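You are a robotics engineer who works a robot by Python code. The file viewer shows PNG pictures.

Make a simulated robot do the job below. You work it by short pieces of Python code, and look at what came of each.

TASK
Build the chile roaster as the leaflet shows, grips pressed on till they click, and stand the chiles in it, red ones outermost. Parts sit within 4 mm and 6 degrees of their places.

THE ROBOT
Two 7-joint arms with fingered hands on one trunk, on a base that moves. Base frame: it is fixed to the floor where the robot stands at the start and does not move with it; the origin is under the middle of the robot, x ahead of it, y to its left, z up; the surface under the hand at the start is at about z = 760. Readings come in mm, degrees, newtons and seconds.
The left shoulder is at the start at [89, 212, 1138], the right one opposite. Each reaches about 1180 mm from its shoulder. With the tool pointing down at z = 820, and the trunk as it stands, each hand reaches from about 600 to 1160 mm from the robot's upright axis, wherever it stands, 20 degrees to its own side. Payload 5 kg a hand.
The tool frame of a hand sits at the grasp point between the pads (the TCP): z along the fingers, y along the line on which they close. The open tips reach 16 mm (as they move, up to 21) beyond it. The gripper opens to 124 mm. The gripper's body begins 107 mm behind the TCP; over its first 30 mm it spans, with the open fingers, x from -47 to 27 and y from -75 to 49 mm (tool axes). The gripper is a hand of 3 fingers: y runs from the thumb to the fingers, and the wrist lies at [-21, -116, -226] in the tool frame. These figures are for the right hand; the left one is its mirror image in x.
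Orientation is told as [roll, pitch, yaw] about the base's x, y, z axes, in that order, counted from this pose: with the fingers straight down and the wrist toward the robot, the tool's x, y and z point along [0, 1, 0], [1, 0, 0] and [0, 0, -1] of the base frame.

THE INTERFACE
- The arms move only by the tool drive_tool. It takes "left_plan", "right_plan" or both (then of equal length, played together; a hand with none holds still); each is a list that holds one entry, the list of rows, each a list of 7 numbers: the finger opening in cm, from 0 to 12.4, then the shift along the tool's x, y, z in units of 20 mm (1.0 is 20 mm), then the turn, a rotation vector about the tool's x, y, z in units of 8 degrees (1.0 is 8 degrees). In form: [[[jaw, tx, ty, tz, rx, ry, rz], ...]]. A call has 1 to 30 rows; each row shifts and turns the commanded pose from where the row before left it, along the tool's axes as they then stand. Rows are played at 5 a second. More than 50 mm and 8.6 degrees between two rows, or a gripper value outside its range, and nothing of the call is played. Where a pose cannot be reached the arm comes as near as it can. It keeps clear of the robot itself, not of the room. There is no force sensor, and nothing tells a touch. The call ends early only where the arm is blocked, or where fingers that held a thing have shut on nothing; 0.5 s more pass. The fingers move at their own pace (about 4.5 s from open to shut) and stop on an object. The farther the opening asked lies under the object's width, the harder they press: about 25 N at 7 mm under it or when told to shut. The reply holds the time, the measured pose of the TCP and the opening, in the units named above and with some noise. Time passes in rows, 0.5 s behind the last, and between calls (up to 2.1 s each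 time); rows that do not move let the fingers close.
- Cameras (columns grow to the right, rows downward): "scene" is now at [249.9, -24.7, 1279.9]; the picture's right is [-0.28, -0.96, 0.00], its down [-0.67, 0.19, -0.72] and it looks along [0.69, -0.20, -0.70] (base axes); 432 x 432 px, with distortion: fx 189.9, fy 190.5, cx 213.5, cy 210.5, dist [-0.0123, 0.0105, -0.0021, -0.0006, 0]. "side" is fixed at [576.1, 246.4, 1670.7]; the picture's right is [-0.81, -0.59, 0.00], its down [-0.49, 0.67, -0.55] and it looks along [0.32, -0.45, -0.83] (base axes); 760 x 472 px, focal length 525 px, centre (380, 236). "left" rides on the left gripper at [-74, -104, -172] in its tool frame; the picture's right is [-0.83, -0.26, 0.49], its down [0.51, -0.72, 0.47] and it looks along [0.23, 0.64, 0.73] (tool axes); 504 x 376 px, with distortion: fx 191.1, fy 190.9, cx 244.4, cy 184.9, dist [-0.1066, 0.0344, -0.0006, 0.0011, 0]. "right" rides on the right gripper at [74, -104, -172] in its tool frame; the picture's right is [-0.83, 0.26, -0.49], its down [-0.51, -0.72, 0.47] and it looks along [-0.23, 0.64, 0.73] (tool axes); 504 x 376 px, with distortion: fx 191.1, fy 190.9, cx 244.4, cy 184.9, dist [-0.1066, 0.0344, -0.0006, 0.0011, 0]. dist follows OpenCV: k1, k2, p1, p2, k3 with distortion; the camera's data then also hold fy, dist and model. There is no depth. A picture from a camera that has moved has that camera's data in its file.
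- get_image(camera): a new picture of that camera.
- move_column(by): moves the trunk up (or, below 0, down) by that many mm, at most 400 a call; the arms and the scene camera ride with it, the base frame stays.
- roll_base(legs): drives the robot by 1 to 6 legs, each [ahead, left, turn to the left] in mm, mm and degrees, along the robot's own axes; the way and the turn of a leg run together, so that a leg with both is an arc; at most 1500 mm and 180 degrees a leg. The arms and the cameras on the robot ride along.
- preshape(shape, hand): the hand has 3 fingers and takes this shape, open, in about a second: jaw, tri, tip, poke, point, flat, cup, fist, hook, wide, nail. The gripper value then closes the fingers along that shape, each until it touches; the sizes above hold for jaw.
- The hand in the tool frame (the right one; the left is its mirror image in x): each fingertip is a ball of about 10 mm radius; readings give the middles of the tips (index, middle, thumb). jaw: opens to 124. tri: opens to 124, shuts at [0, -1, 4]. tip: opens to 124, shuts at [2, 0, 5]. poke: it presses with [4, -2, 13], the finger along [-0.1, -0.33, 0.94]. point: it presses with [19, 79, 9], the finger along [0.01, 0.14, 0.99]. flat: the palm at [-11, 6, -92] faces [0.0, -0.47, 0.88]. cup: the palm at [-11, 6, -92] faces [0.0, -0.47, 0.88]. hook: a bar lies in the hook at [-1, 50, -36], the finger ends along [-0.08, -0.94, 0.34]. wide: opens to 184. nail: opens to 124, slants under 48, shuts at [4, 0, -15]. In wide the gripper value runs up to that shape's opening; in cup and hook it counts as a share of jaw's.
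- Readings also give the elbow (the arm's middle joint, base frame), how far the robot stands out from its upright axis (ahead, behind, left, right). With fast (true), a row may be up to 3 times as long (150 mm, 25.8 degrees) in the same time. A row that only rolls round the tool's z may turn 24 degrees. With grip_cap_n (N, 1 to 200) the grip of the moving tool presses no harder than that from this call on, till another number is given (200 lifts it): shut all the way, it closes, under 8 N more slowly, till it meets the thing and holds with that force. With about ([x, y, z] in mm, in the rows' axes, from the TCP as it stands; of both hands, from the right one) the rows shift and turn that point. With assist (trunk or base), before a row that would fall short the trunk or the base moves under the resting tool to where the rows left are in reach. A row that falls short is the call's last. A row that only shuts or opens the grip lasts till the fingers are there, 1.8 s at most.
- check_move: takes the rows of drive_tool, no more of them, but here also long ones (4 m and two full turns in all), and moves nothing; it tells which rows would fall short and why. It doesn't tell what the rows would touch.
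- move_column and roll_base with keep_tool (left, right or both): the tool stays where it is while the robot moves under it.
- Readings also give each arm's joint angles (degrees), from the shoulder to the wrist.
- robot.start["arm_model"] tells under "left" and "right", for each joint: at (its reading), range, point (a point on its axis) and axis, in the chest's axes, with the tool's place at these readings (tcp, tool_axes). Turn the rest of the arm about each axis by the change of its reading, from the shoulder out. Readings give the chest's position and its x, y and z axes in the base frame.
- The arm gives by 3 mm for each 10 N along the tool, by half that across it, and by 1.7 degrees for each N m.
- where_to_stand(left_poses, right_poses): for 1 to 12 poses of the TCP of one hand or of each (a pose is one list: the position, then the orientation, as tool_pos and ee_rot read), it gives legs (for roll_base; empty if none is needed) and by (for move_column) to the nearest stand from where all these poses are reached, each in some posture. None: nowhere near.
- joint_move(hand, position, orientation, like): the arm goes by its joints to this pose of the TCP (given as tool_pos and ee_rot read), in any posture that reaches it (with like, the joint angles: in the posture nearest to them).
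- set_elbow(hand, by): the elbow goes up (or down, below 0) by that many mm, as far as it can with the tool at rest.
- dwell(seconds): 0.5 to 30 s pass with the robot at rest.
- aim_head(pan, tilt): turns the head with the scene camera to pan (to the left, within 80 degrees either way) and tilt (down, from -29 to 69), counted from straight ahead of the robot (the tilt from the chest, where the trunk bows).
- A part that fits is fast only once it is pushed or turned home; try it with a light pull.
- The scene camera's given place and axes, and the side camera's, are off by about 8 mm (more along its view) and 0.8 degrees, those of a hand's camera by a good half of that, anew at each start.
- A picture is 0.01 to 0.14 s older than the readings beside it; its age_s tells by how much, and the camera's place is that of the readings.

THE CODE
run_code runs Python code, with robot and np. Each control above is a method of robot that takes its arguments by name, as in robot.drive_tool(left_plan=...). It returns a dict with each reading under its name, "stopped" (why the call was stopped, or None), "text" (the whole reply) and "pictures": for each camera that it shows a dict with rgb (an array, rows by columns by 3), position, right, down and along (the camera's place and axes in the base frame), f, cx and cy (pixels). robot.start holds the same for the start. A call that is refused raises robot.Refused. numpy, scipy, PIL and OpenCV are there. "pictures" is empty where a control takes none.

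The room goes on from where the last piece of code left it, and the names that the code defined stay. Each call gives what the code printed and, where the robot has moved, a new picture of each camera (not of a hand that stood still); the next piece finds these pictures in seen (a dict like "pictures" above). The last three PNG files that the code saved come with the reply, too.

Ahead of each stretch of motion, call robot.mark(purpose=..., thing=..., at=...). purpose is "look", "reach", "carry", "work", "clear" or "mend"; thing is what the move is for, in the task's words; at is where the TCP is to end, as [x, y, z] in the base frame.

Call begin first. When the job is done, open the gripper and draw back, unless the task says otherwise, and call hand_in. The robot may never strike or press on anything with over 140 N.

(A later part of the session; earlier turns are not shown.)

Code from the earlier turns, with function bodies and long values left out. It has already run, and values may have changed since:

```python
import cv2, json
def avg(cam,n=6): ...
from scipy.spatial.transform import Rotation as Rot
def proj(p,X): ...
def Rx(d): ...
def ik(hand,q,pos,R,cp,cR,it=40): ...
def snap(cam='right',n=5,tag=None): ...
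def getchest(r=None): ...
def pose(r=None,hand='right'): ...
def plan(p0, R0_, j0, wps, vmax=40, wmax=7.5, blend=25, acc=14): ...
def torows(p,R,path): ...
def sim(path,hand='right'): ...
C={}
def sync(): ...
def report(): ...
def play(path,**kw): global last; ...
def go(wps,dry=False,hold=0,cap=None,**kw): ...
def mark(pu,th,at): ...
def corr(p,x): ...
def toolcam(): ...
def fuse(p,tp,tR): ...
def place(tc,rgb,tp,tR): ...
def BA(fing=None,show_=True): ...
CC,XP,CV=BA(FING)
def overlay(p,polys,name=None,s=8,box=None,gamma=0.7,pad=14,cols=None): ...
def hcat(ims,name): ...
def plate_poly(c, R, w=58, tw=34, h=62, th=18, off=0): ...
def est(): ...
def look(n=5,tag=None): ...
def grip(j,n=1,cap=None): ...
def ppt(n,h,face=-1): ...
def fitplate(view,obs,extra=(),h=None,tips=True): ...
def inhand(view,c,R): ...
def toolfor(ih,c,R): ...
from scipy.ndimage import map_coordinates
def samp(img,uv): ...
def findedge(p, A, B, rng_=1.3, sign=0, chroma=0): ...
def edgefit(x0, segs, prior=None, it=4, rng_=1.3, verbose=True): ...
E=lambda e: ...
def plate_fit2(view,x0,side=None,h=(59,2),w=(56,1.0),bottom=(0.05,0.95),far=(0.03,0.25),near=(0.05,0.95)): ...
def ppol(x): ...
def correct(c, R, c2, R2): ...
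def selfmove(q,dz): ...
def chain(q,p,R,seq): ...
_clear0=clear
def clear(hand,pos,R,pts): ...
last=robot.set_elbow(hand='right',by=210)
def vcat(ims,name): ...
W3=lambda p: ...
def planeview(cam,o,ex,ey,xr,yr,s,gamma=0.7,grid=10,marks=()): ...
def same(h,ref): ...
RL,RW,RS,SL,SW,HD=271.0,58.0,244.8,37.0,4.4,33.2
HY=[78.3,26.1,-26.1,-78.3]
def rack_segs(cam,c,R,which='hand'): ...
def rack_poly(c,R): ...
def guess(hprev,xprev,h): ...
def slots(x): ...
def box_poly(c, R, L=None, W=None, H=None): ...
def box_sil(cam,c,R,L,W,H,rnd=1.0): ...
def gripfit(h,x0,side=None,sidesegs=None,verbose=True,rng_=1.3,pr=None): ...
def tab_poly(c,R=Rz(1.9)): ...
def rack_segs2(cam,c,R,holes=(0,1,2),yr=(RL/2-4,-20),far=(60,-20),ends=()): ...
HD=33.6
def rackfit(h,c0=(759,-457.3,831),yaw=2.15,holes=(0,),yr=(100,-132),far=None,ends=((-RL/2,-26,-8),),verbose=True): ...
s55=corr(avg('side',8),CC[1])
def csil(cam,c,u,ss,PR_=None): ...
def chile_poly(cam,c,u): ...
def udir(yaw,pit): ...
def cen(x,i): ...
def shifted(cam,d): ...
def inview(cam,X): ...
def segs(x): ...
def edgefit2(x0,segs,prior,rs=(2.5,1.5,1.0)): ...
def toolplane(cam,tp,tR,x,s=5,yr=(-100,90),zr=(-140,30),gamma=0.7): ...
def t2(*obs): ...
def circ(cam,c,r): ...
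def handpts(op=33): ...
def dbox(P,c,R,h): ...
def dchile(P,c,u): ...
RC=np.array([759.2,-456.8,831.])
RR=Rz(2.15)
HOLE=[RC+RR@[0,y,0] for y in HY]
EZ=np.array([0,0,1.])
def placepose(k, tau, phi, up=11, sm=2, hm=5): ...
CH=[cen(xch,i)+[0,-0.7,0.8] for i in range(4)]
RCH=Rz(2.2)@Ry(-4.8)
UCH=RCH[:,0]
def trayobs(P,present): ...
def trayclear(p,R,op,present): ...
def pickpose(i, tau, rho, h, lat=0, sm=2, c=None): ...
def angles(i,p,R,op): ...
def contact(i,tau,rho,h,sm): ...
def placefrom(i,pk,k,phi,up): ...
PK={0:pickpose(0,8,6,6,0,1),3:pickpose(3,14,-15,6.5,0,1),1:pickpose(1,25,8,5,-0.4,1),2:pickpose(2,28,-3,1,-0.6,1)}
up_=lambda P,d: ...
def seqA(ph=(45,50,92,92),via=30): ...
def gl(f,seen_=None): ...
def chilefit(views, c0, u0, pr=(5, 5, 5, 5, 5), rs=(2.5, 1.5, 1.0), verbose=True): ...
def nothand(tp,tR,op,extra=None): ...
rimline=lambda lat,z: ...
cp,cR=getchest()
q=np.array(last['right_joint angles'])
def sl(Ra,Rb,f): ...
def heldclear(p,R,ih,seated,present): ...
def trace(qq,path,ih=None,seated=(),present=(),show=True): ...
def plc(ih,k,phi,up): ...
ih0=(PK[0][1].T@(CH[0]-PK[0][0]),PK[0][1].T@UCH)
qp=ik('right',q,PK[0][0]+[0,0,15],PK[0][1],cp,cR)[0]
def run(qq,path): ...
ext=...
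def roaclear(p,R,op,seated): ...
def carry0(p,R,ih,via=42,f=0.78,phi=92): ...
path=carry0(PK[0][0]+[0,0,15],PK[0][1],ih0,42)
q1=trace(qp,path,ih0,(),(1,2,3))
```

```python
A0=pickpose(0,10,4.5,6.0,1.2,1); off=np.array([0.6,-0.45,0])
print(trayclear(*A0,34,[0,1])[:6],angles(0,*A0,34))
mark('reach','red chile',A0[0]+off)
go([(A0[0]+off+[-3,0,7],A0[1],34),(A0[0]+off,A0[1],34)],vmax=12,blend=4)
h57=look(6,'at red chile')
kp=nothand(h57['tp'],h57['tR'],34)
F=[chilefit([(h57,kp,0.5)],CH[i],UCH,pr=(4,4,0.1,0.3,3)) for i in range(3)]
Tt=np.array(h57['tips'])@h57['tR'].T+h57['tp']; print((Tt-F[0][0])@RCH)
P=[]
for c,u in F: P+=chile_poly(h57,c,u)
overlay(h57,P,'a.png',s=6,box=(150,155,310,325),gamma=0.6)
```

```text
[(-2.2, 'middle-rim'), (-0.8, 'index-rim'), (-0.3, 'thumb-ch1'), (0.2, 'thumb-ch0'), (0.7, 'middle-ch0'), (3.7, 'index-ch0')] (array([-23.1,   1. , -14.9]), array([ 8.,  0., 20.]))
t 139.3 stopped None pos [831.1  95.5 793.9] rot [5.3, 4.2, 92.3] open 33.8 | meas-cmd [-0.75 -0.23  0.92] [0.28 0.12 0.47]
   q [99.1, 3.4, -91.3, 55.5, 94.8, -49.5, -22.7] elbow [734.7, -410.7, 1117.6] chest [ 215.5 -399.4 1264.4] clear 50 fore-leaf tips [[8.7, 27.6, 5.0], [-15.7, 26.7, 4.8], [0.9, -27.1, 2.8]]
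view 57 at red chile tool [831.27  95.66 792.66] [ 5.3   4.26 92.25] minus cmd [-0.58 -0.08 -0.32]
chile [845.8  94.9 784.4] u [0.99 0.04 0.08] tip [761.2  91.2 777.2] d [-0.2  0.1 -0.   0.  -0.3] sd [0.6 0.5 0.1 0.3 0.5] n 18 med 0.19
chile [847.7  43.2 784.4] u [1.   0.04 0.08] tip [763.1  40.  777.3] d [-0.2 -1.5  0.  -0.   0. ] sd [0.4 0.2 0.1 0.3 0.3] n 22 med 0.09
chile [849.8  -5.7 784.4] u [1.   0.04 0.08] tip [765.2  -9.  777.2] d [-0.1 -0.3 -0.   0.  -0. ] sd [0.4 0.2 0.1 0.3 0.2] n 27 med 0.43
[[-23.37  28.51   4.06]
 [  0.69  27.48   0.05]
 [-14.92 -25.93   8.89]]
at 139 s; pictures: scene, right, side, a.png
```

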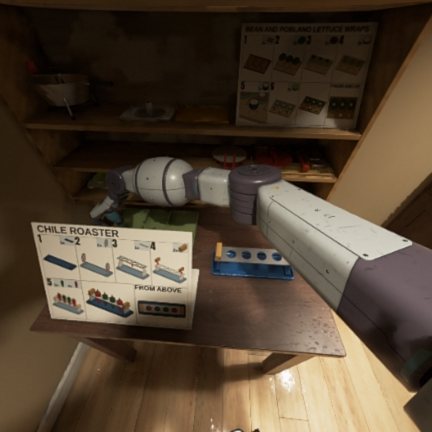

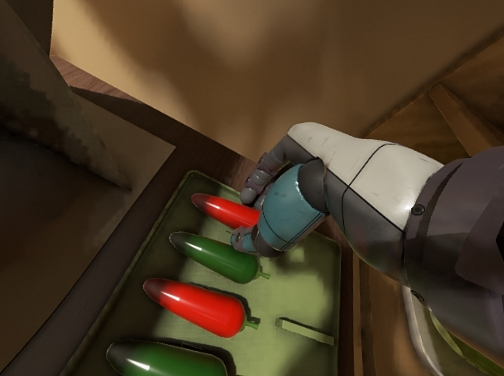

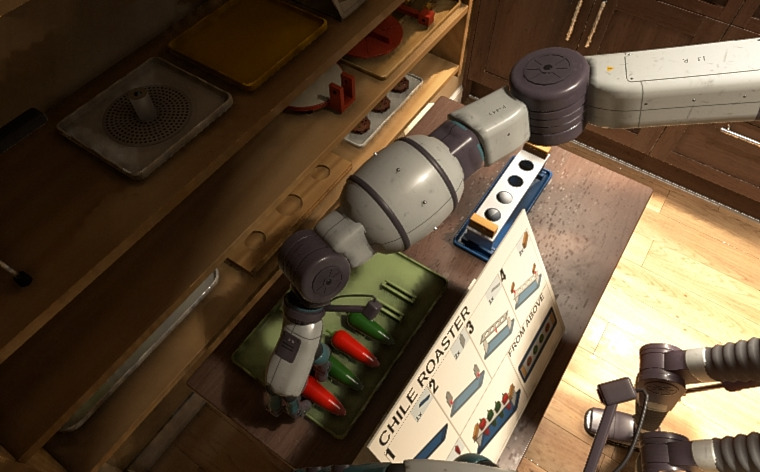

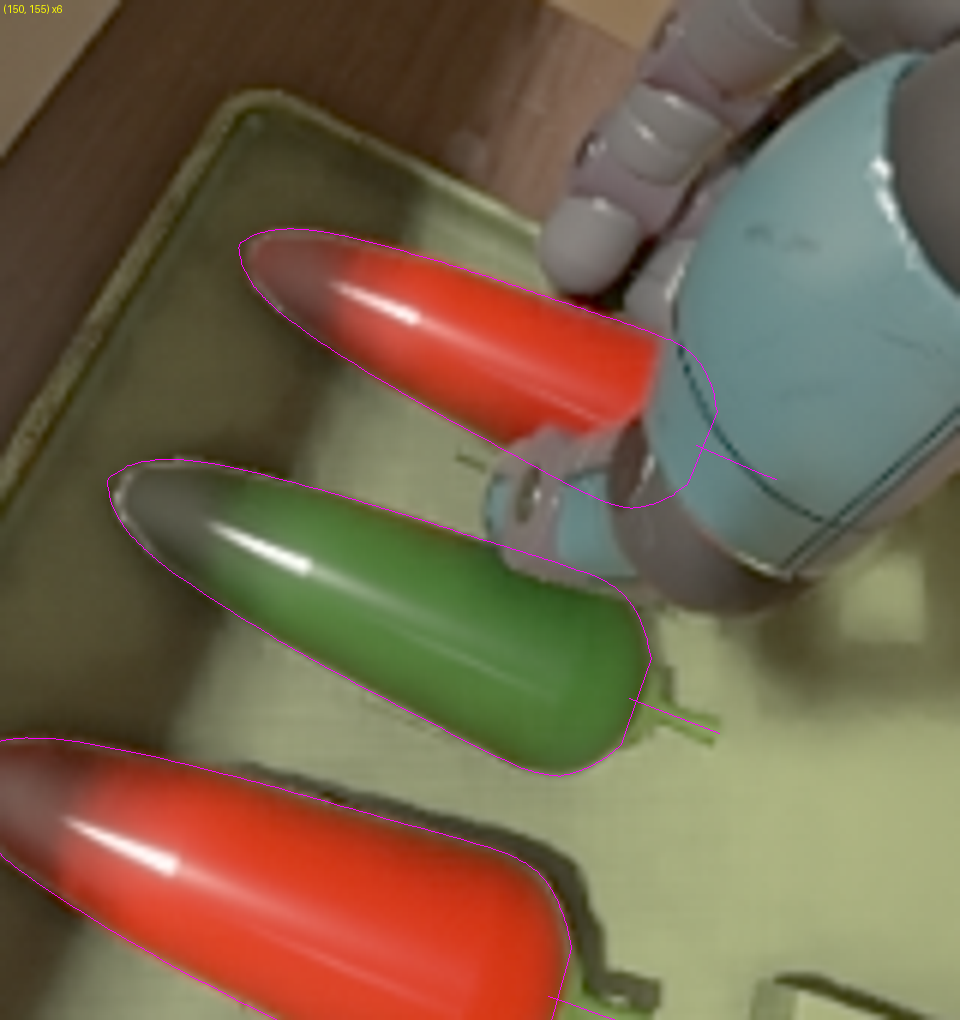

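```python
play([(C['p']+[0,-0.6,-1.0],C['R'],28),(C['p']+[0,-0.6,-1.0],C['R'],0),(C['p']+[0,-0.6,-1.0],C['R'],0)],grip_cap_n=8)
h58=look(6,'red gripped')
kp=nothand(h58['tp'],h58['tR'],30)
F=[chilefit([(h58,kp,0.5)],CH[i],UCH,pr=(4,4,0.1,0.3,3)) for i in range(2)]
Tt=np.array(h58['tips'])@h58['tR'].T+h58['tp']; print((Tt-F[0][0])@RCH)
ih58=(h58['tR'].T@(F[0][0]-h58['tp']),h58['tR'].T@F[0][1]); print(ih58)
if last['right_opening']>24 or 2.4<last['right_opening']<4:
    mark('carry','red chile',plc(ih58,0,92,14)[0])
    go([(C['p']+[0,1,16],C['R'],0)],vmax=8)
    h59=look(6,'red lifted'); s59=corr(avg('side',8),CC[1])
    hcat([overlay(h,chile_poly(h,h['tp']+h['tR']@ih58[0],h['tR']@ih58[1]),None,s=8,box=(180,165,290,265),gamma=0.6) for h in (h58,h59)],'a.png')
```

```text
t 140.7 stopped None pos [832.1  94.7 791.8] rot [5.3, 4.2, 92.3] open 25.8 | meas-cmd [ 0.25 -0.43 -0.18] [0.28 0.12 0.47]
   q [99.1, 3.4, -91.3, 55.5, 94.7, -49.4, -22.7] elbow [735.2, -410.1, 1115.2] chest [ 215.4 -399.5 1264.4] clear 50 fore-leaf tips [[7.6, 20.5, 4.2], [-14.3, 23.1, 4.4], [1.0, -25.0, 2.8]]
view 58 red gripped tool [831.99  95.12 791.67] [ 5.28  4.26 92.27] minus cmd [ 0.14 -0.02 -0.31]
chile [846.5  93.  784.4] u [1.   0.03 0.08] tip [761.9  90.6 777.3] d [ 0.6 -1.7 -0.   0.   0.5] sd [0.6 0.7 0.1 0.3 0.7] n 15 med 0.19
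chile [848.4  42.3 784.4] u [1.   0.03 0.08] tip [763.7  39.9 777.3] d [ 0.4 -2.3 -0.   0.   0.5] sd [0.4 0.2 0.1 0.3 0.3] n 22 med 0.21
[[-22.16  22.81   4.18]
 [ -0.65  25.26  -0.03]
 [-15.08 -22.5    7.77]]
(array([-15.08,  -2.1 ,   6.13]), array([-0.98, -0.02, -0.17]))
t 141.7 stopped None pos [830.6  94.5 808.5] rot [5.2, 4.2, 92.3] open 26.0 | meas-cmd [-1.25 -1.63  0.52] [0.28 0.02 0.48]
   q [99.9, 3.9, -90.9, 56.8, 94.4, -50.3, -21.5] elbow [737.9, -416.1, 1124.4] chest [ 215.5 -399.5 1264.4] clear 57 fore-leaf tips [[7.7, 20.1, 4.6], [-15.9, 22.5, 5.4], [1.6, -25.3, 4.5]]
view 59 red lifted tool [830.33  94.86 807.55] [ 5.23  4.26 92.26] minus cmd [-1.52 -1.27 -0.43]
at 142 s; pictures: scene, right, side, a.png
```

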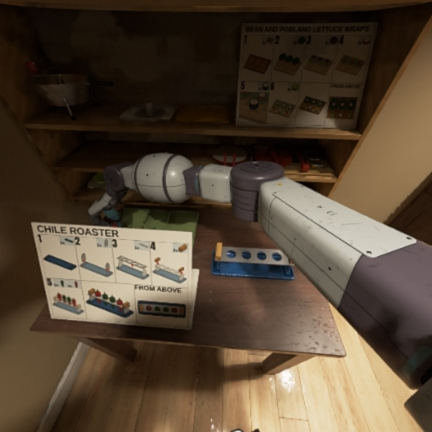

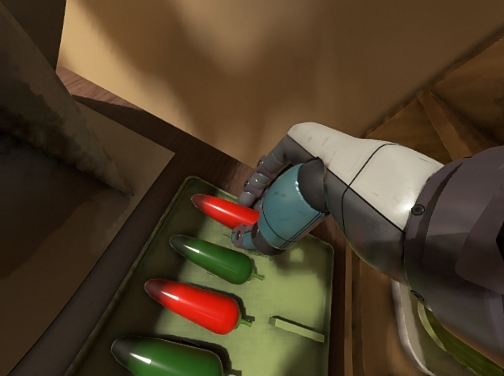

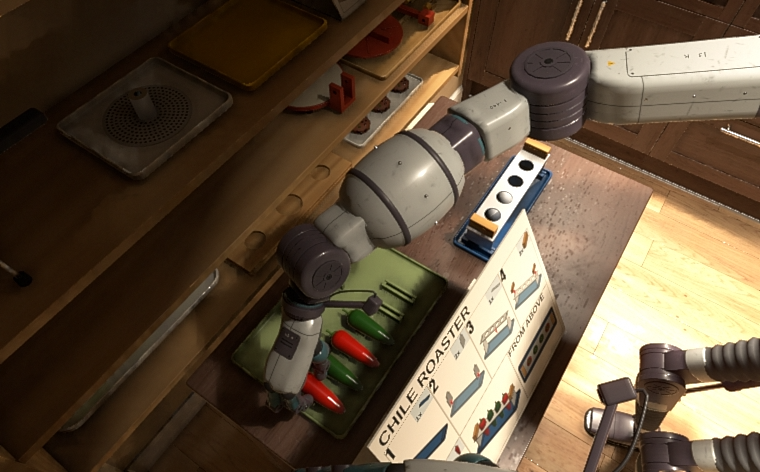

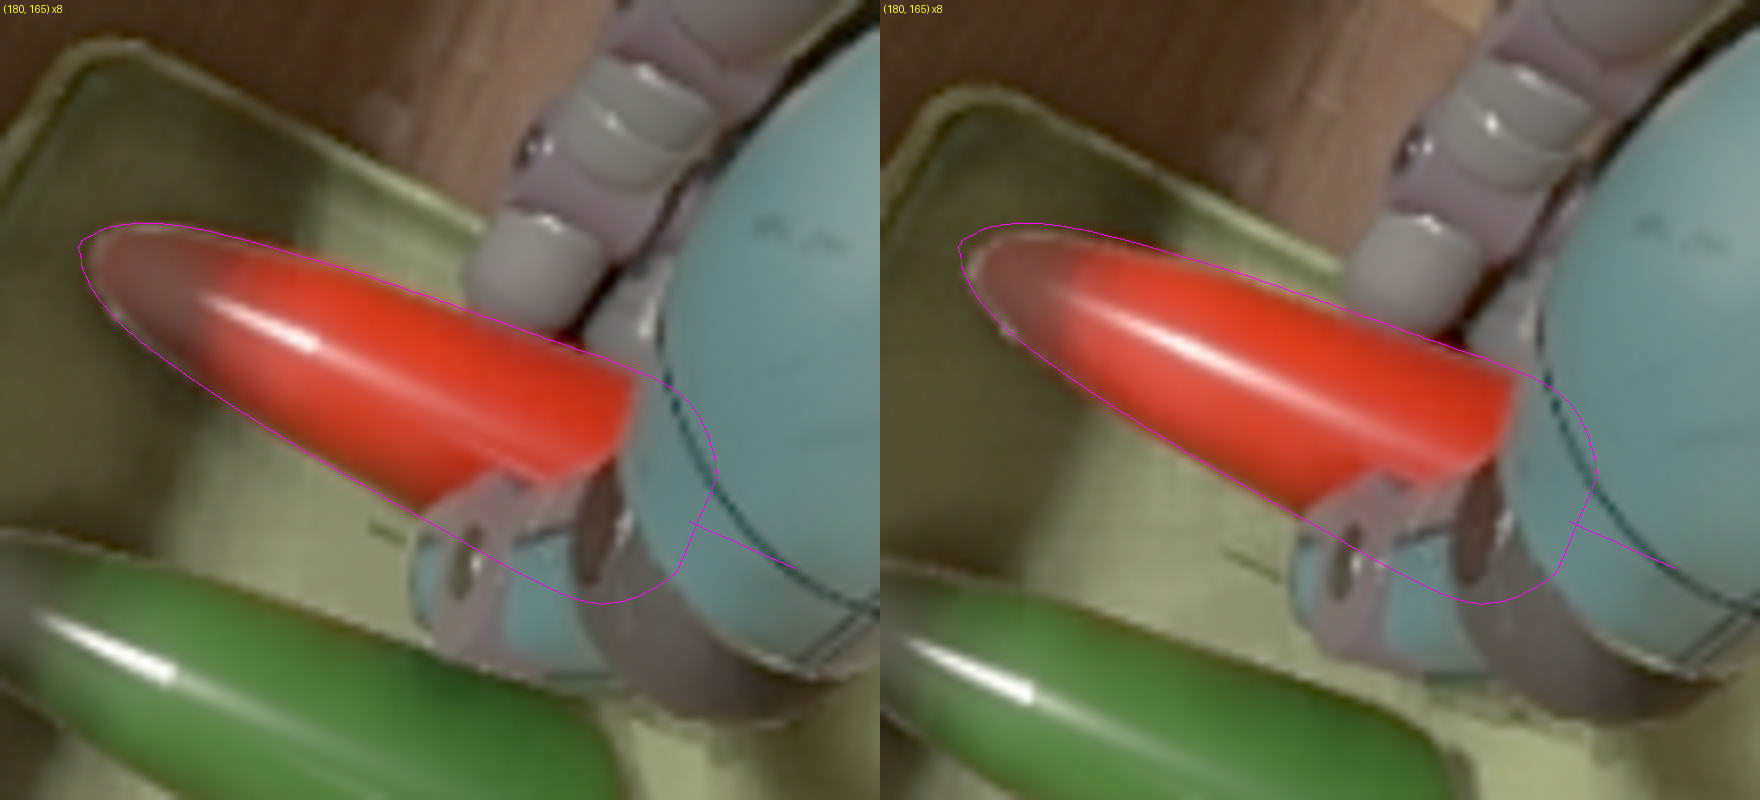

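```python
kp=nothand(h59['tp'],h59['tR'],26)
# side-camera offset from the resting neighbours
for i in (1,2):
    a_=chilefit([(h59,kp,0.5)],CH[i],UCH,pr=(4,4,0.1,0.3,3)); b_=chilefit([(s59,kp,0.4)],CH[i]+[0,-2.5,0],UCH,pr=(4,4,0.1,0.3,3)); print(a_[0]-40*a_[1]-b_[0]+40*b_[1])
dS=a_[0]-40*a_[1]-b_[0]+40*b_[1]
sS=shifted(s59,dS)
c59,u59=chilefit([(h59,kp,0.5),(sS,kp,0.4)],h59['tp']+h59['tR']@ih58[0],h59['tR']@ih58[1])
ih59=(h59['tR'].T@(c59-h59['tp']),h59['tR'].T@u59); print(ih59)
hcat([overlay(h59,chile_poly(h59,c59,u59),None,s=8,gamma=0.6),overlay(sS,chile_poly(sS,c59,u59),None,s=10,gamma=0.5)],'a.png')
cp,cR=getchest(); q=np.array(last['right_joint angles'])
def carry0(p,R,ih,via=35,f=0.78,phi=92):
    H=plc(ih,0,phi,82); Rv=sl(R,plc(ih,0,via,80)[1],f)
    return plan(p,R,0,[(PK[0][0]+[6,-5,55],sl(R,Rv,0.06),0),(np.array([882,-50,897.]),sl(R,Rv,0.52),0),(np.array([868,-195,928.]),Rv,0),(np.array([818,-345,942.]),sl(Rv,H[1],0.68),0),(H[0],H[1],0)],vmax=36,wmax=7.2,blend=30)
path=carry0(C['p'],C['R'],ih59)
q1=trace(q,path,ih59,(),(1,2,3))
print(robot.check_move(right_plan=[torows(C['p'],C['R'],path+[(*plc(ih59,0,92,14),0),(plc(ih59,2,100,80)[0],Rx(-25)@plc(ih59,2,100,80)[1],0)])])['text'])
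```

```text
chile [847.2  42.1 784.4] u [1.   0.03 0.08] tip [762.5  39.7 777.3] d [-0.8 -2.6  0.  -0.   0.6] sd [0.4 0.2 0.1 0.3 0.3] n 23 med 0.21
chile [850.7  40.8 784.4] u [1.   0.02 0.08] tip [766.   39.1 777.3] d [ 2.7 -1.3 -0.   0.   1.1] sd [1.9 1.  0.1 0.3 1.2] n 14 med 0.76
[-3.47  0.96  0.  ]
chile [849.4  -6.5 784.4] u [1.   0.04 0.08] tip [764.7  -9.8 777.2] d [-0.5 -1.1 -0.   0.  -0. ] sd [0.4 0.2 0.1 0.3 0.2] n 27 med 0.34
chile [850.8  -6.3 784.4] u [0.99 0.06 0.08] tip [766.2 -11.4 777.2] d [ 0.9  1.6 -0.  -0.  -1.2] sd [0.7 0.4 0.1 0.3 0.5] n 17 med 0.23
[-1.46  0.67  0.01]
chile [845.2  91.1 802.5] u [0.99 0.01 0.14] tip [761.1  90.7 790.6] d [ 0.3 -1.7  2.3  3.3  1.2] sd [0.6 1.2 2.5 2.3 1. ] n 25 med 0.3
(array([-15.14,  -3.96,   3.96]), array([-0.97, -0.04, -0.23]))
[833.  95. 816.] [101.   4. -91.  58.  94. -50. -21.] 0.1 el 1130 62 fore-leaf (35.0, 'middle-table') fore 160 (13.5, 'thumb-ch1') (18, 'ch1')
[836.  90. 836.] [102.   6. -92.  62.  92. -50. -19.] 0.0 el 1143 73 cam-leaf (56.2, 'middle-table') fore 173 (27.8, 'thumb-ch1') (28, 'ch1')
[844.  68. 856.] [104.  11. -93.  69.  88. -47. -17.] 0.0 el 1158 66 cam-leaf (76.2, 'index-table') fore 185 (41.5, 'thumb-ch1') (32, 'ch1')
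[854.  37. 867.] [106.  16. -95.  78.  82. -43. -16.] 0.0 el 1170 61 cam-leaf (87.1, 'index-table') fore 189 (50.2, 'index-ch1') (35, 'ch1')
[864.   6. 877.] [107.  21. -96.  85.  76. -40. -15.] 0.0 el 1181 58 cam-leaf (97.7, 'index-table') fore 189 (60.0, 'index-ch1') (36, 'ch2')
[874. -25. 888.] [108.  26. -97.  91.  69. -37. -14.] 0.0 el 1188 58 cam-leaf (108.2, 'index-table') fore 186 (70.1, 'index-ch2') (43, 'ch3')
[880. -56. 898.] [108.  31. -98.  97.  61. -34. -13.] 0.0 el 1190 58 cam-leaf (117.6, 'index-table') fore 177 (82.3, 'index-ch3') (42, 'ch3')
[878. -87. 905.] [106.  36. -98. 103.  51. -32. -12.] 0.0 el 1185 54 cam-leaf (124.2, 'index-table') fore 161 (86.3, 'index-ch3') (55, 'ch3')
[ 875. -118.  911.] [104.  41. -97. 109.  42. -30. -11.] 0.0 el 1175 55 cam-leaf (113.6, 'cam-gripL') fore 144 (98.0, 'index-ch3') (68, 'holder')
[ 872. -149.  918.] [101.  46. -95. 113.  33. -27. -12.] 0.0 el 1164 57 fore-leaf (95.0, 'cam-gripL') fore 130 (115.8, 'index-ch3') (83, 'floor')
[ 869. -179.  925.] [ 98.  51. -93. 117.  25. -24. -13.] 0.0 el 1154 67 fore-leaf (84.2, 'cam-gripL') fore 119 (132.9, 'index-holder') (86, 'floor')
[ 864. -206.  929.] [ 98.  56. -95. 118.  23. -16. -17.] 0.0 el 1161 81 palm-leaf (90.3, 'cam-gripL') fore 111 (142.6, 'index-floor') (90, 'floor')
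[ 856. -230.  931.] [ 104.   59. -103.  118.   26.   -5.  -22.] 0.0 el 1192 79 palm-leaf (91.2, 'cam-rack') fore 105 (145.1, 'index-floor') (91, 'floor')
[ 848. -254.  933.] [ 114.   61. -115.  117.   27.    7.  -25.] 0.2 el 1231 75 palm-leaf (86.0, 'cam-rack') fore 100 (147.4, 'index-floor') (85, 'gripL')
[ 841. -277.  936.] [ 121.   62. -125.  115.   23.   18.  -24.] 0.1 el 1259 82 palm-leaf (83.0, 'cam-gripR') fore 97 (144.9, 'cam-floor') (66, 'gripL')
[ 833. -301.  938.] [ 126.   63. -131.  113.   18.   28.  -23.] 0.1 el 1274 91 fing-leaf (71.3, 'cam-gripR') fore 97 (140.6, 'cam-floor') (50, 'gripL')
[ 825. -325.  940.] [ 128.   64. -135.  110.   13.   38.  -23.] 0.0 el 1281 104 fing-leaf (67.6, 'index-gripL') fore 99 (136.9, 'cam-floor') (40, 'gripL')
[ 814. -346.  940.] [ 129.   64. -136.  108.    9.   47.  -23.] 0.0 el 1283 120 fore-shelf (64.5, 'index-gripL') fore 100 (131.7, 'cam-floor') (30, 'gripL')
[ 793. -361.  934.] [ 128.   64. -137.  107.    6.   54.  -26.] 0.0 el 1280 115 fore-shelf (58.3, 'index-gripL') fore 93 (121.1, 'cam-floor') (17, 'gripL')
[ 772. -374.  926.] [ 127.   63. -138.  105.    2.   60.  -29.] 0.0 el 1277 108 cam-table (55.3, 'index-gripL') fore 85 (110.3, 'cam-floor') (19, 'gripL')
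[ 758. -383.  922.] [ 127.   63. -138.  105.    0.   63.  -31.] 0.0 el 1275 101 cam-table (55.7, 'index-gripL') fore 80 (104.1, 'cam-floor') (18, 'rack')
[ 753. -386.  920.] [ 127.   63. -138.  105.   -0.   64.  -31.] 0.1 el 1275 99 cam-table (56.4, 'index-gripL') fore 79 (101.8, 'cam-floor') (16, 'rack')
every row is in reach
right fingertips at the last pose, as now bent (base frame): [[740.0, -497.0, 910.0], [735.0, -483.0, 929.0], [783.0, -485.0, 914.0]]
at 142 s; pictures: scene, side, a.png
```

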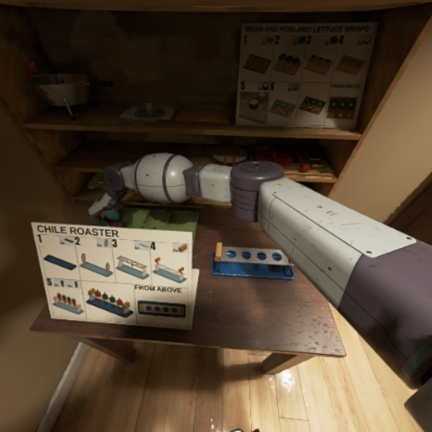

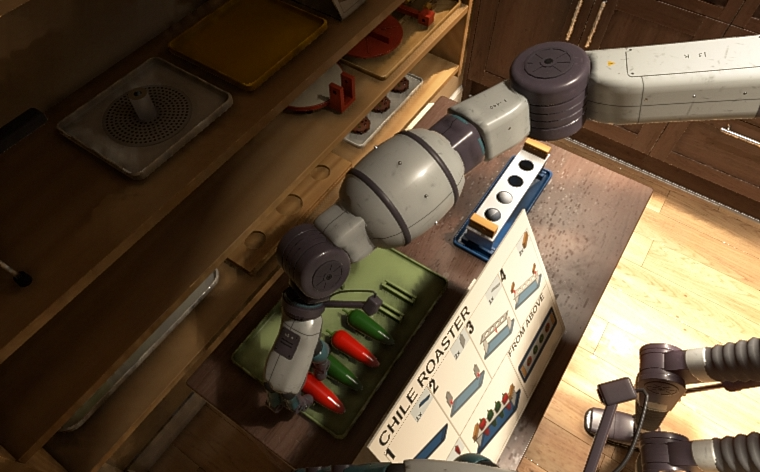

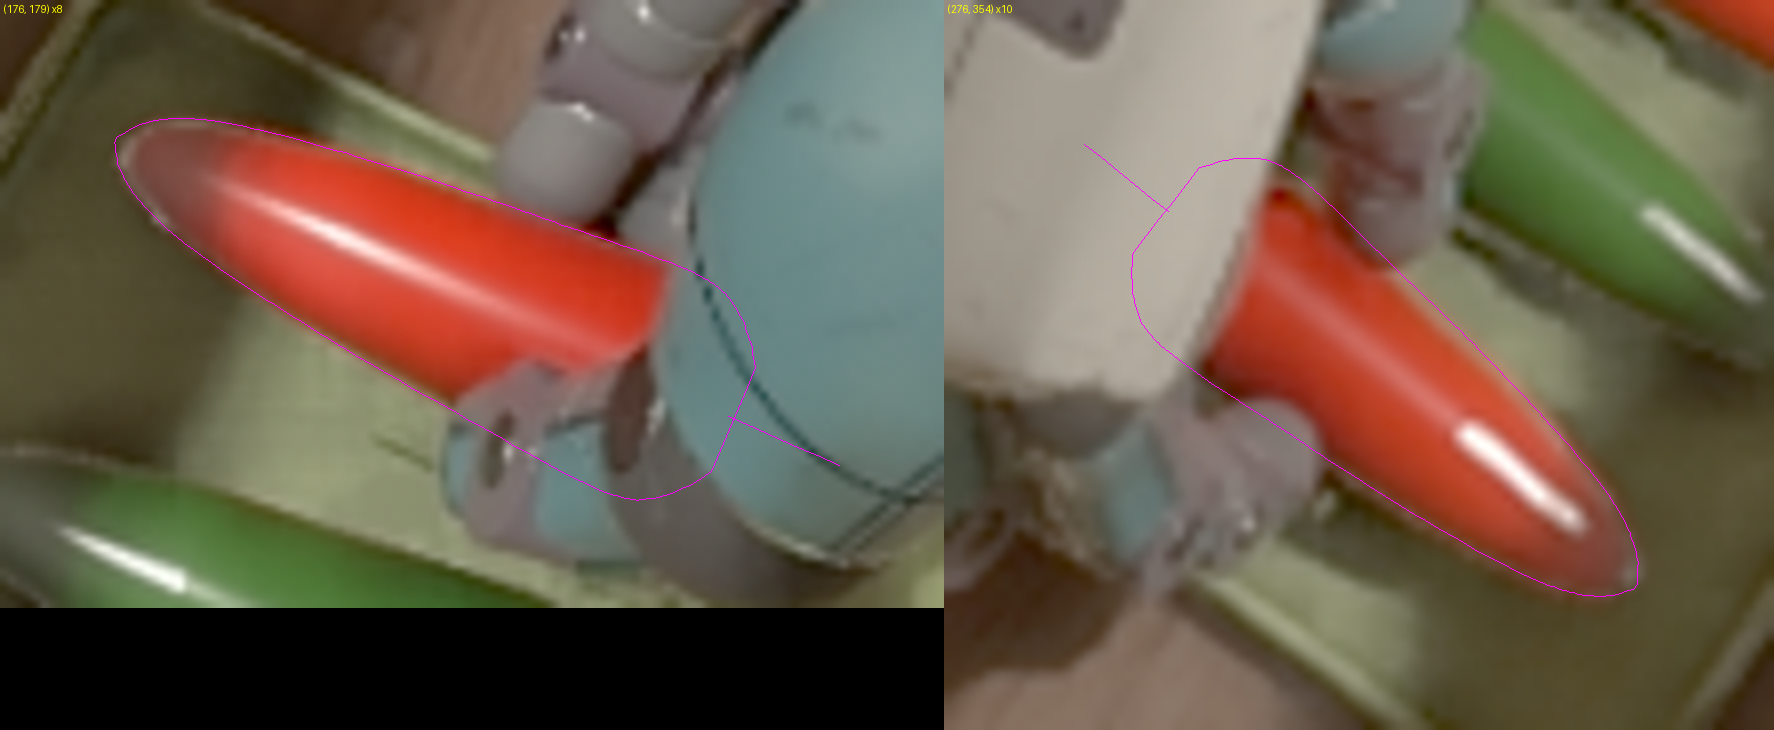

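```python
uu=ih58[1]+ih59[1]; ihA=((ih58[0]+ih59[0])/2,uu/np.linalg.norm(uu))
res_=[(via,run(q,carry0(C['p'],C['R'],ihA,via))) for via in (14,18,22,26,30,34)]
for r__ in res_: print(r__)
via=min([r__ for r__ in res_ if r__[1][4]>=40],key=lambda r__:abs(r__[1][5]-1175))[0]; print(via)
path=carry0(C['p'],C['R'],ihA,via)
txt=robot.check_move(right_plan=[torows(C['p'],C['R'],path+[(*plc(ihA,0,92,14),0),(plc(ihA,2,100,80)[0],Rx(-25)@plc(ihA,2,100,80)[1],0)])])['text']; print(txt)
mc=min(roaclear(p,R,30,[])[0][0] for p,R,j in path); hc=min(heldclear(p,R,ihA,[],[1,2,3])[0] for p,R,j in path); print(mc,hc)
if txt.startswith('every row') and mc>30 and hc>12:
    mark('carry','red chile',plc(ihA,0,92,14)[0])
    play(path)
    h60=look(8,'red above hole 1'); s60=corr(avg('side',8),CC[1]); c60=avg('scene',8)
```

```text
(14, (array([ 90.,  70., -92., 104., -18.,  68., -15.]), 260, 12, np.float64(0.1), 6, 1169))
(18, (array([ 96.,  70., -99., 104., -16.,  68., -17.]), 250, 11, np.float64(0.1), 16, 1182))
(22, (array([ 102.,   69., -106.,  104.,  -13.,   67.,  -19.]), 243, 12, np.float64(0.1), 23, 1196))
(26, (array([ 107.,   68., -113.,  104.,  -10.,   67.,  -22.]), 238, 11, np.float64(0.1), 32, 1211))
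(30, (array([ 113.,   67., -120.,  104.,   -8.,   66.,  -25.]), 236, 11, np.float64(0.1), 42, 1227))
(34, (array([ 119.,   66., -128.,  104.,   -4.,   66.,  -28.]), 233, 12, np.float64(0.2), 51, 1244))
30
every row is in reach
right fingertips at the last pose, as now bent (base frame): [[740.0, -497.0, 910.0], [736.0, -483.0, 929.0], [784.0, -485.0, 914.0]]
34.8 15
t 146.7 stopped None pos [ 753.7 -388.2  921. ] rot [-78.4, 1.8, -177.5] open 26.0 | meas-cmd [-0.29 -1.58  0.88] [-0.03 -0.05  0.14]
   q [113.0, 67.4, -120.5, 103.6, -7.7, 66.4, -24.6] elbow [668.9, -907.9, 1229.7] chest [ 215.4 -399.7 1264.6] clear 52 cam-roaster tips [[7.7, 20.1, 4.6], [-15.9, 22.5, 5.4], [1.6, -25.3, 4.5]]
view 60 red above hole 1 tool [ 754.53 -388.08  920.41] [ -78.38    1.82 -177.52] minus cmd [ 0.54 -1.46  0.29]
at 147 s; pictures: scene, right, side
```

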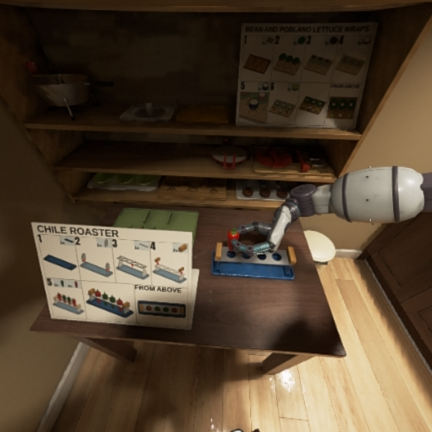

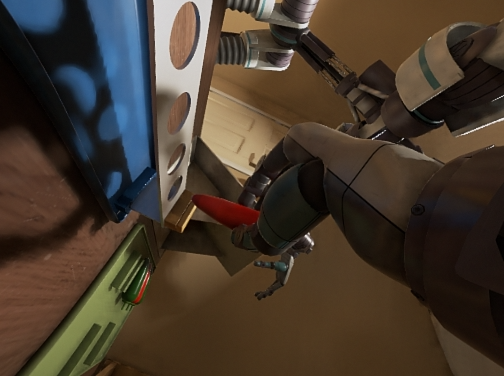

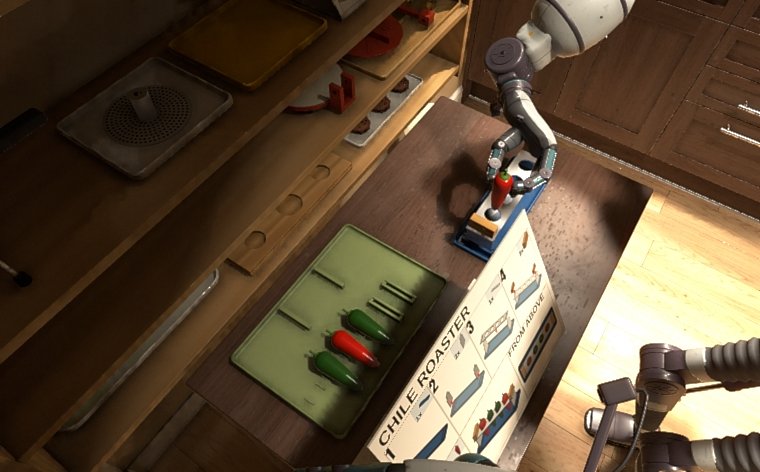

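```python
RPOLY=rack_poly(RC,RR)+box_poly(RC+RR@[0,122.4,25.6],RR)+box_poly(RC+RR@[0,-122.4,25.6],RR)
kp=nothand(h60['tp'],h60['tR'],26)
# side camera: offset so that the rack model fits
def siderack(s,holes,**kw):
    def sg_(x): return rack_segs2(s,RC+[x[0],x[1],0],RR,holes,kw.get('yr',(100,20)),kw.get('far',(100,60)),())
    return edgefit([0,0],sg_,lambda x:x/5,verbose=False)
d55=siderack(s55,(0,1,2,3),yr=(100,-100),far=(100,-60)); print(d55)
dS=np.r_[-d55,0]; sS=shifted(s60,dS)
c0=h60['tp']+h60['tR']@ihA[0]; u0=h60['tR']@ihA[1]
c_60,u60=chilefit([(h60,kp,0.5),(sS,kp,0.4)],c0,u0)
hcat([overlay(h60,chile_poly(h60,c_60,u60)+RPOLY,None,s=6,box=(130,110,280,260),gamma=0.5),overlay(sS,chile_poly(sS,c_60,u60)+RPOLY,None,s=10,box=(460,155,540,245),gamma=0.6)],'a.png')
print(HOLE[0])
```

```text
[ 1.21 -2.25]
chile [ 755.3 -378.2  935.2] u [-0.   -0.01  1.  ] tip [ 755.4 -377.3  850.2] d [-1.5  1.8  0.9 -0.   0.6] sd [0.5 0.8 0.6 0.5 0.7] n 33 med 0.33
[ 756.26 -378.56  831.  ]
at 147 s; pictures: a.png
```

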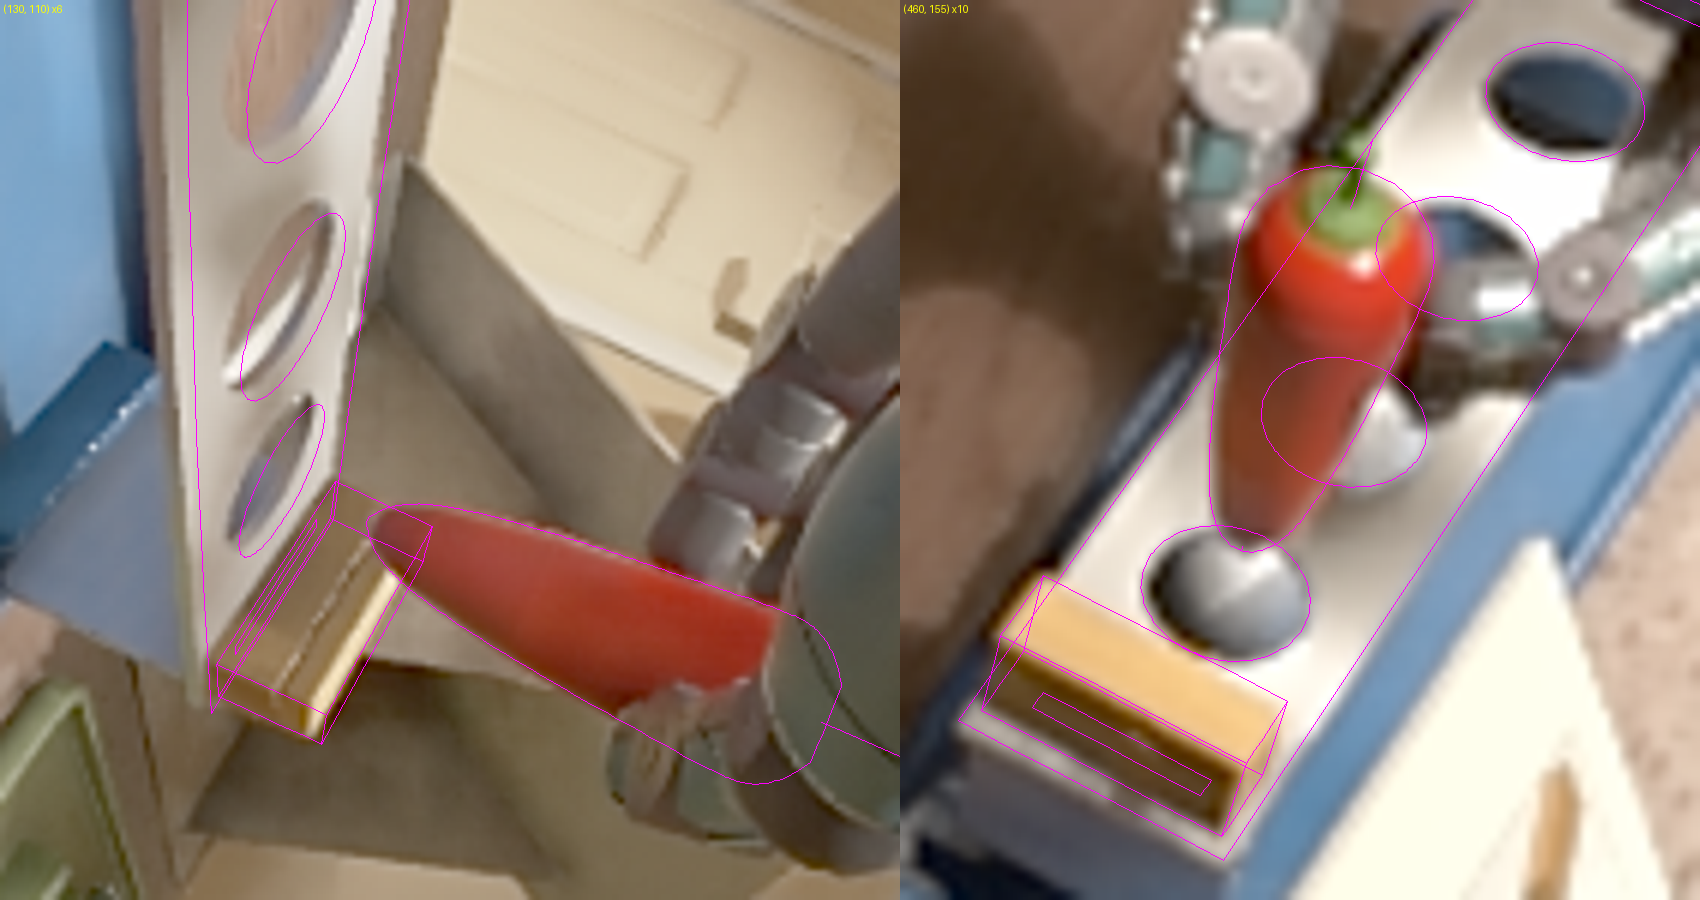

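```python
def rot_cam(cam,d,w=(0,0,0)):
    c=dict(cam); c['position']=cam['position']+np.array(d); Rw=Rot.from_rotvec(np.radians(w)).as_matrix()
    for k in ('right','down','along'): c[k]=Rw@np.array(cam[k])
    return c
print(h60.keys())
def inimg(cam,X):
    uv=proj(cam,X); return inview(cam,X) and 4<uv[0]<cam['rgb'].shape[1]-4 and 4<uv[1]<cam['rgb'].shape[0]-4
def handrack(h,holes,d0=(1.5,0,2),keep=None,verbose=True):
    W=lambda a,b,z=0:RC+RR@[a,b,z]; L=[]
    o=RR.T@(h['position']-RC)
    for i in holes:
        a0=np.degrees(np.arctan2(o[1]-HY[i],o[0]))
        for a_ in a0+np.arange(-90,270,22.5):
            u=np.array([np.cos(np.radians(a_)),np.sin(np.radians(a_))]); t=np.array([-u[1],u[0]]); m=np.array([0,HY[i]])+u*(HD/2-0.05); L.append((W(*(m-2.5*t)),W(*(m+2.5*t))))
    for y in range(-60,110,20): L.append((W(-RW/2,y),W(-RW/2,y+15))); L.append((W(RW/2,y+15,-3),W(RW/2,y+30,-3)))
    L.append((W(26.3,131,4),W(26.3,131,22))); L.append((W(24,131,25.4),W(5,131,25.4)))
    L=[l for l in L if inimg(h,l[0]) and inimg(h,l[1]) and (keep is None or (keep(h,l[0]) and keep(h,l[1])))]
    def sg_(x):
        c=rot_cam(h,x[:3],x[3:]); return [(c,A,B,1,0.4,0,0) for A,B in L]
    x,so=edgefit2(np.r_[d0,0,0,0],sg_,lambda x:x/np.array([4,4,4,.25,.25,.25]),rs=(1.8,1.2,1.0))
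    if verbose: print('cam shift',x.round(2),'sd',np.sqrt(np.diag(np.linalg.pinv(so.jac.T@so.jac))).round(2),len(so.fun),np.median(abs(so.fun)).round(2))
    return x
xr=handrack(h60,(0,1,2)); hR=rot_cam(h60,xr[:3],xr[3:])
c_60,u60=chilefit([(hR,kp,0.5),(sS,kp,0.4)],c_60+xr[:3],u60)
hcat([overlay(hR,chile_poly(hR,c_60,u60)+RPOLY,None,s=4,box=(110,0,280,260),gamma=0.5),overlay(sS,chile_poly(sS,c_60,u60)+RPOLY,None,s=10,box=(460,155,540,245),gamma=0.6)],'a.png')
```

```text
dict_keys(['position', 'right', 'down', 'along', 'f', 'cx', 'cy', 'fy', 'dist', 'model', 'age_s', 'rgb', 'tag', 'tp', 'tR', 'cmd', 'tips'])
cam shift [ 5.55  0.13  0.06 -0.23  1.65  0.33] sd [1.33 0.76 1.3  0.16 0.35 0.35] 61 0.96
chile [ 755.5 -374.3  938.3] u [-0.01 -0.01  1.  ] tip [ 755.9 -373.   853.3] d [-5.3  3.7  3.1  0.1  0.3] sd [0.7 1.  0.7 0.7 0.9] n 28 med 0.82
at 147 s; pictures: a.png
```

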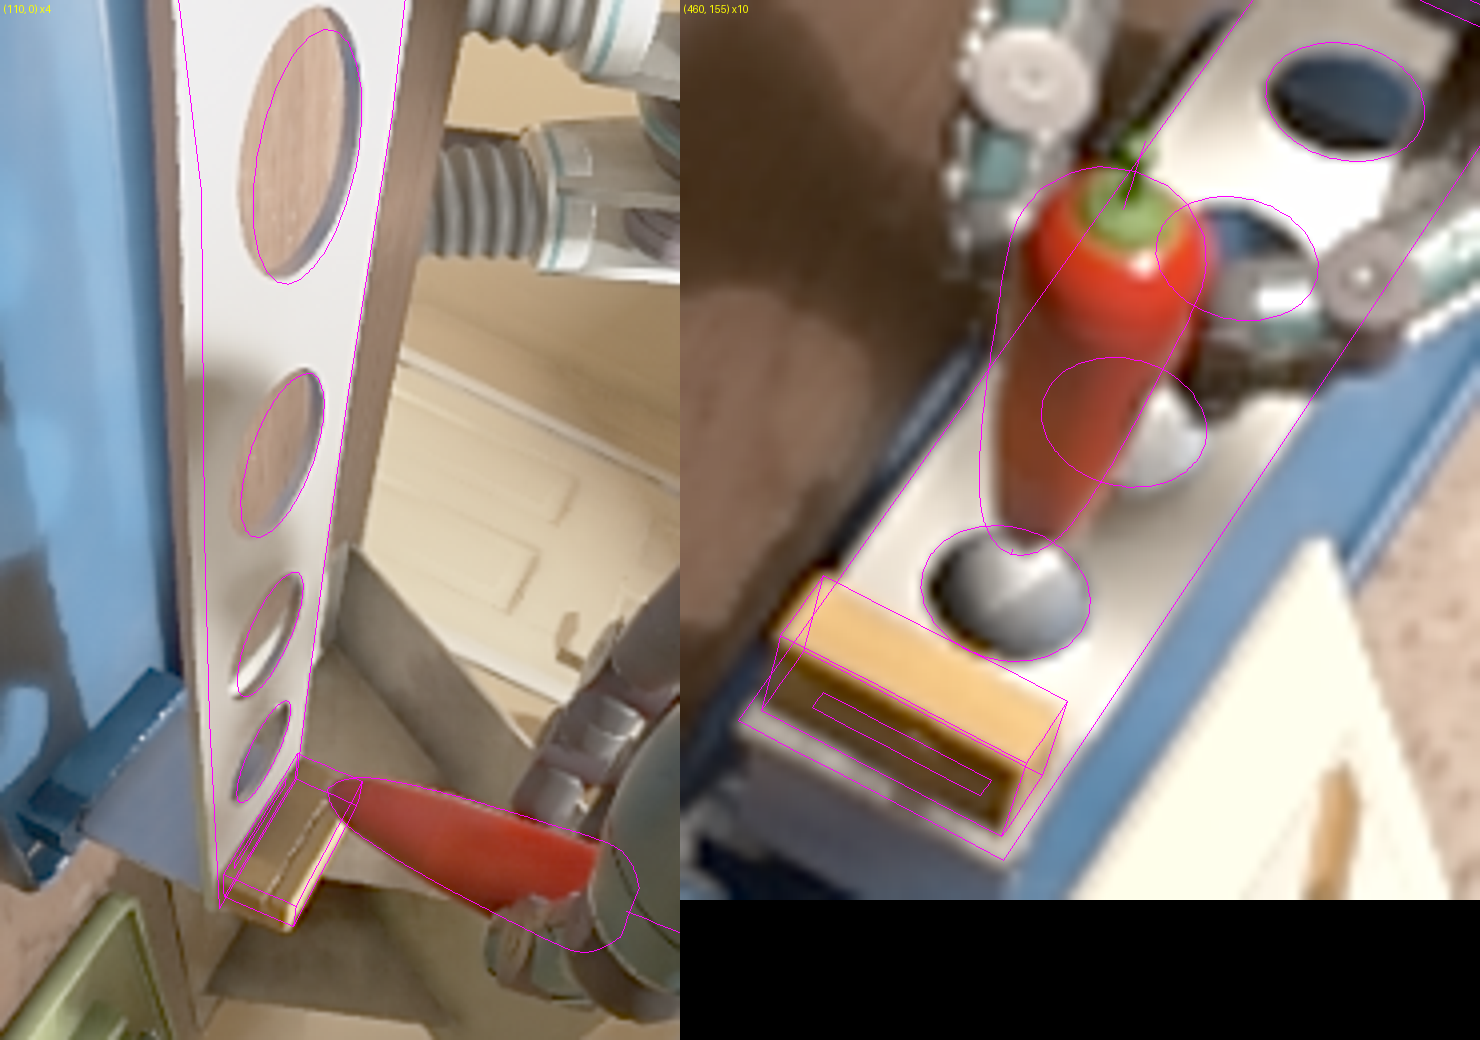

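```python
from scipy.optimize import minimize
def edgemap(h,sig=0.8):
    a=np.asarray(h['rgb'],np.float32); a=255*(np.clip(a,0,255)/255)**0.6; a=cv2.GaussianBlur(a,(0,0),sig)
    return cv2.Sobel(a,cv2.CV_32F,1,0),cv2.Sobel(a,cv2.CV_32F,0,1)
def rackcurves(holes):
    W=lambda a,b,z=0:RC+RR@[a,b,z]; L=[]
    for i in holes:
        for a_ in np.arange(0,360,10):
            u=np.array([np.cos(np.radians(a_)),np.sin(np.radians(a_))]); t=np.array([-u[1],u[0]]); m=np.array([0,HY[i]])+u*(HD/2); L.append((W(*(m-t)),W(*(m+t))))
    for y in range(-90,110,5): L.append((W(-RW/2,y),W(-RW/2,y+2))); L.append((W(RW/2,y+20,-3),W(RW/2,y+22,-3)))
    return np.array(L)
def score(cam,L,G):
    uv=proj(cam,L); m=uv.mean(1)-0.5; t=uv[:,1]-uv[:,0]; t/=np.linalg.norm(t,axis=1)[:,None]
    g=[np.stack([map_coordinates(Gk[...,c],[m[:,1],m[:,0]],order=1) for c in range(3)],1) for Gk in G]
    return np.sqrt(np.linalg.norm(-g[0]*t[:,1:2]+g[1]*t[:,0:1],axis=1)).mean()
def coarse(h,holes,keep=None):
    L=rackcurves(holes); L=L[[inimg(h,l[0]) and (keep is None or keep(h,l[0])) for l in L]]; G=edgemap(h,1.0)
    best=max((score(shifted(h,np.array([a,b,c])),L,G),a,b,c) for a in np.arange(-5,5.1,1) for b in np.arange(-5,5.1,1) for c in np.arange(-3,6.1,1))
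    G=edgemap(h,0.5); so=minimize(lambda x:-score(rot_cam(h,x[:3],x[3:]),L,G)+0.01*np.sum((x[3:]/0.3)**2),np.r_[best[1:],0,0,0],method='Powell'); print(best,so.x.round(2),-so.fun); return so.x
xr=coarse(h60,(0,1,2,3)); hR=rot_cam(h60,xr[:3],xr[3:])
c_60,u60=chilefit([(hR,kp,0.5),(sS,kp,0.4)],c0+xr[:3],u0)
hcat([overlay(hR,chile_poly(hR,c_60,u60)+RPOLY,None,s=4,box=(110,0,280,260),gamma=0.5),overlay(sS,chile_poly(sS,c_60,u60)+RPOLY,None,s=10,box=(460,155,540,245),gamma=0.6)],'a.png')
```

```text
(np.float64(15.846074197968315), np.float64(-1.0), np.float64(2.0), np.float64(2.0)) [-2.34  1.3   2.56  0.05 -0.33 -0.42] 18.80767018056003
chile [ 754.7 -376.1  937.3] u [-0.   -0.01  1.  ] tip [ 754.9 -375.7  852.3] d [0.3 2.6 0.5 0.1 0.3] sd [0.5 1.  0.6 0.5 0.8] n 34 med 0.43
at 147 s; pictures: a.png
```

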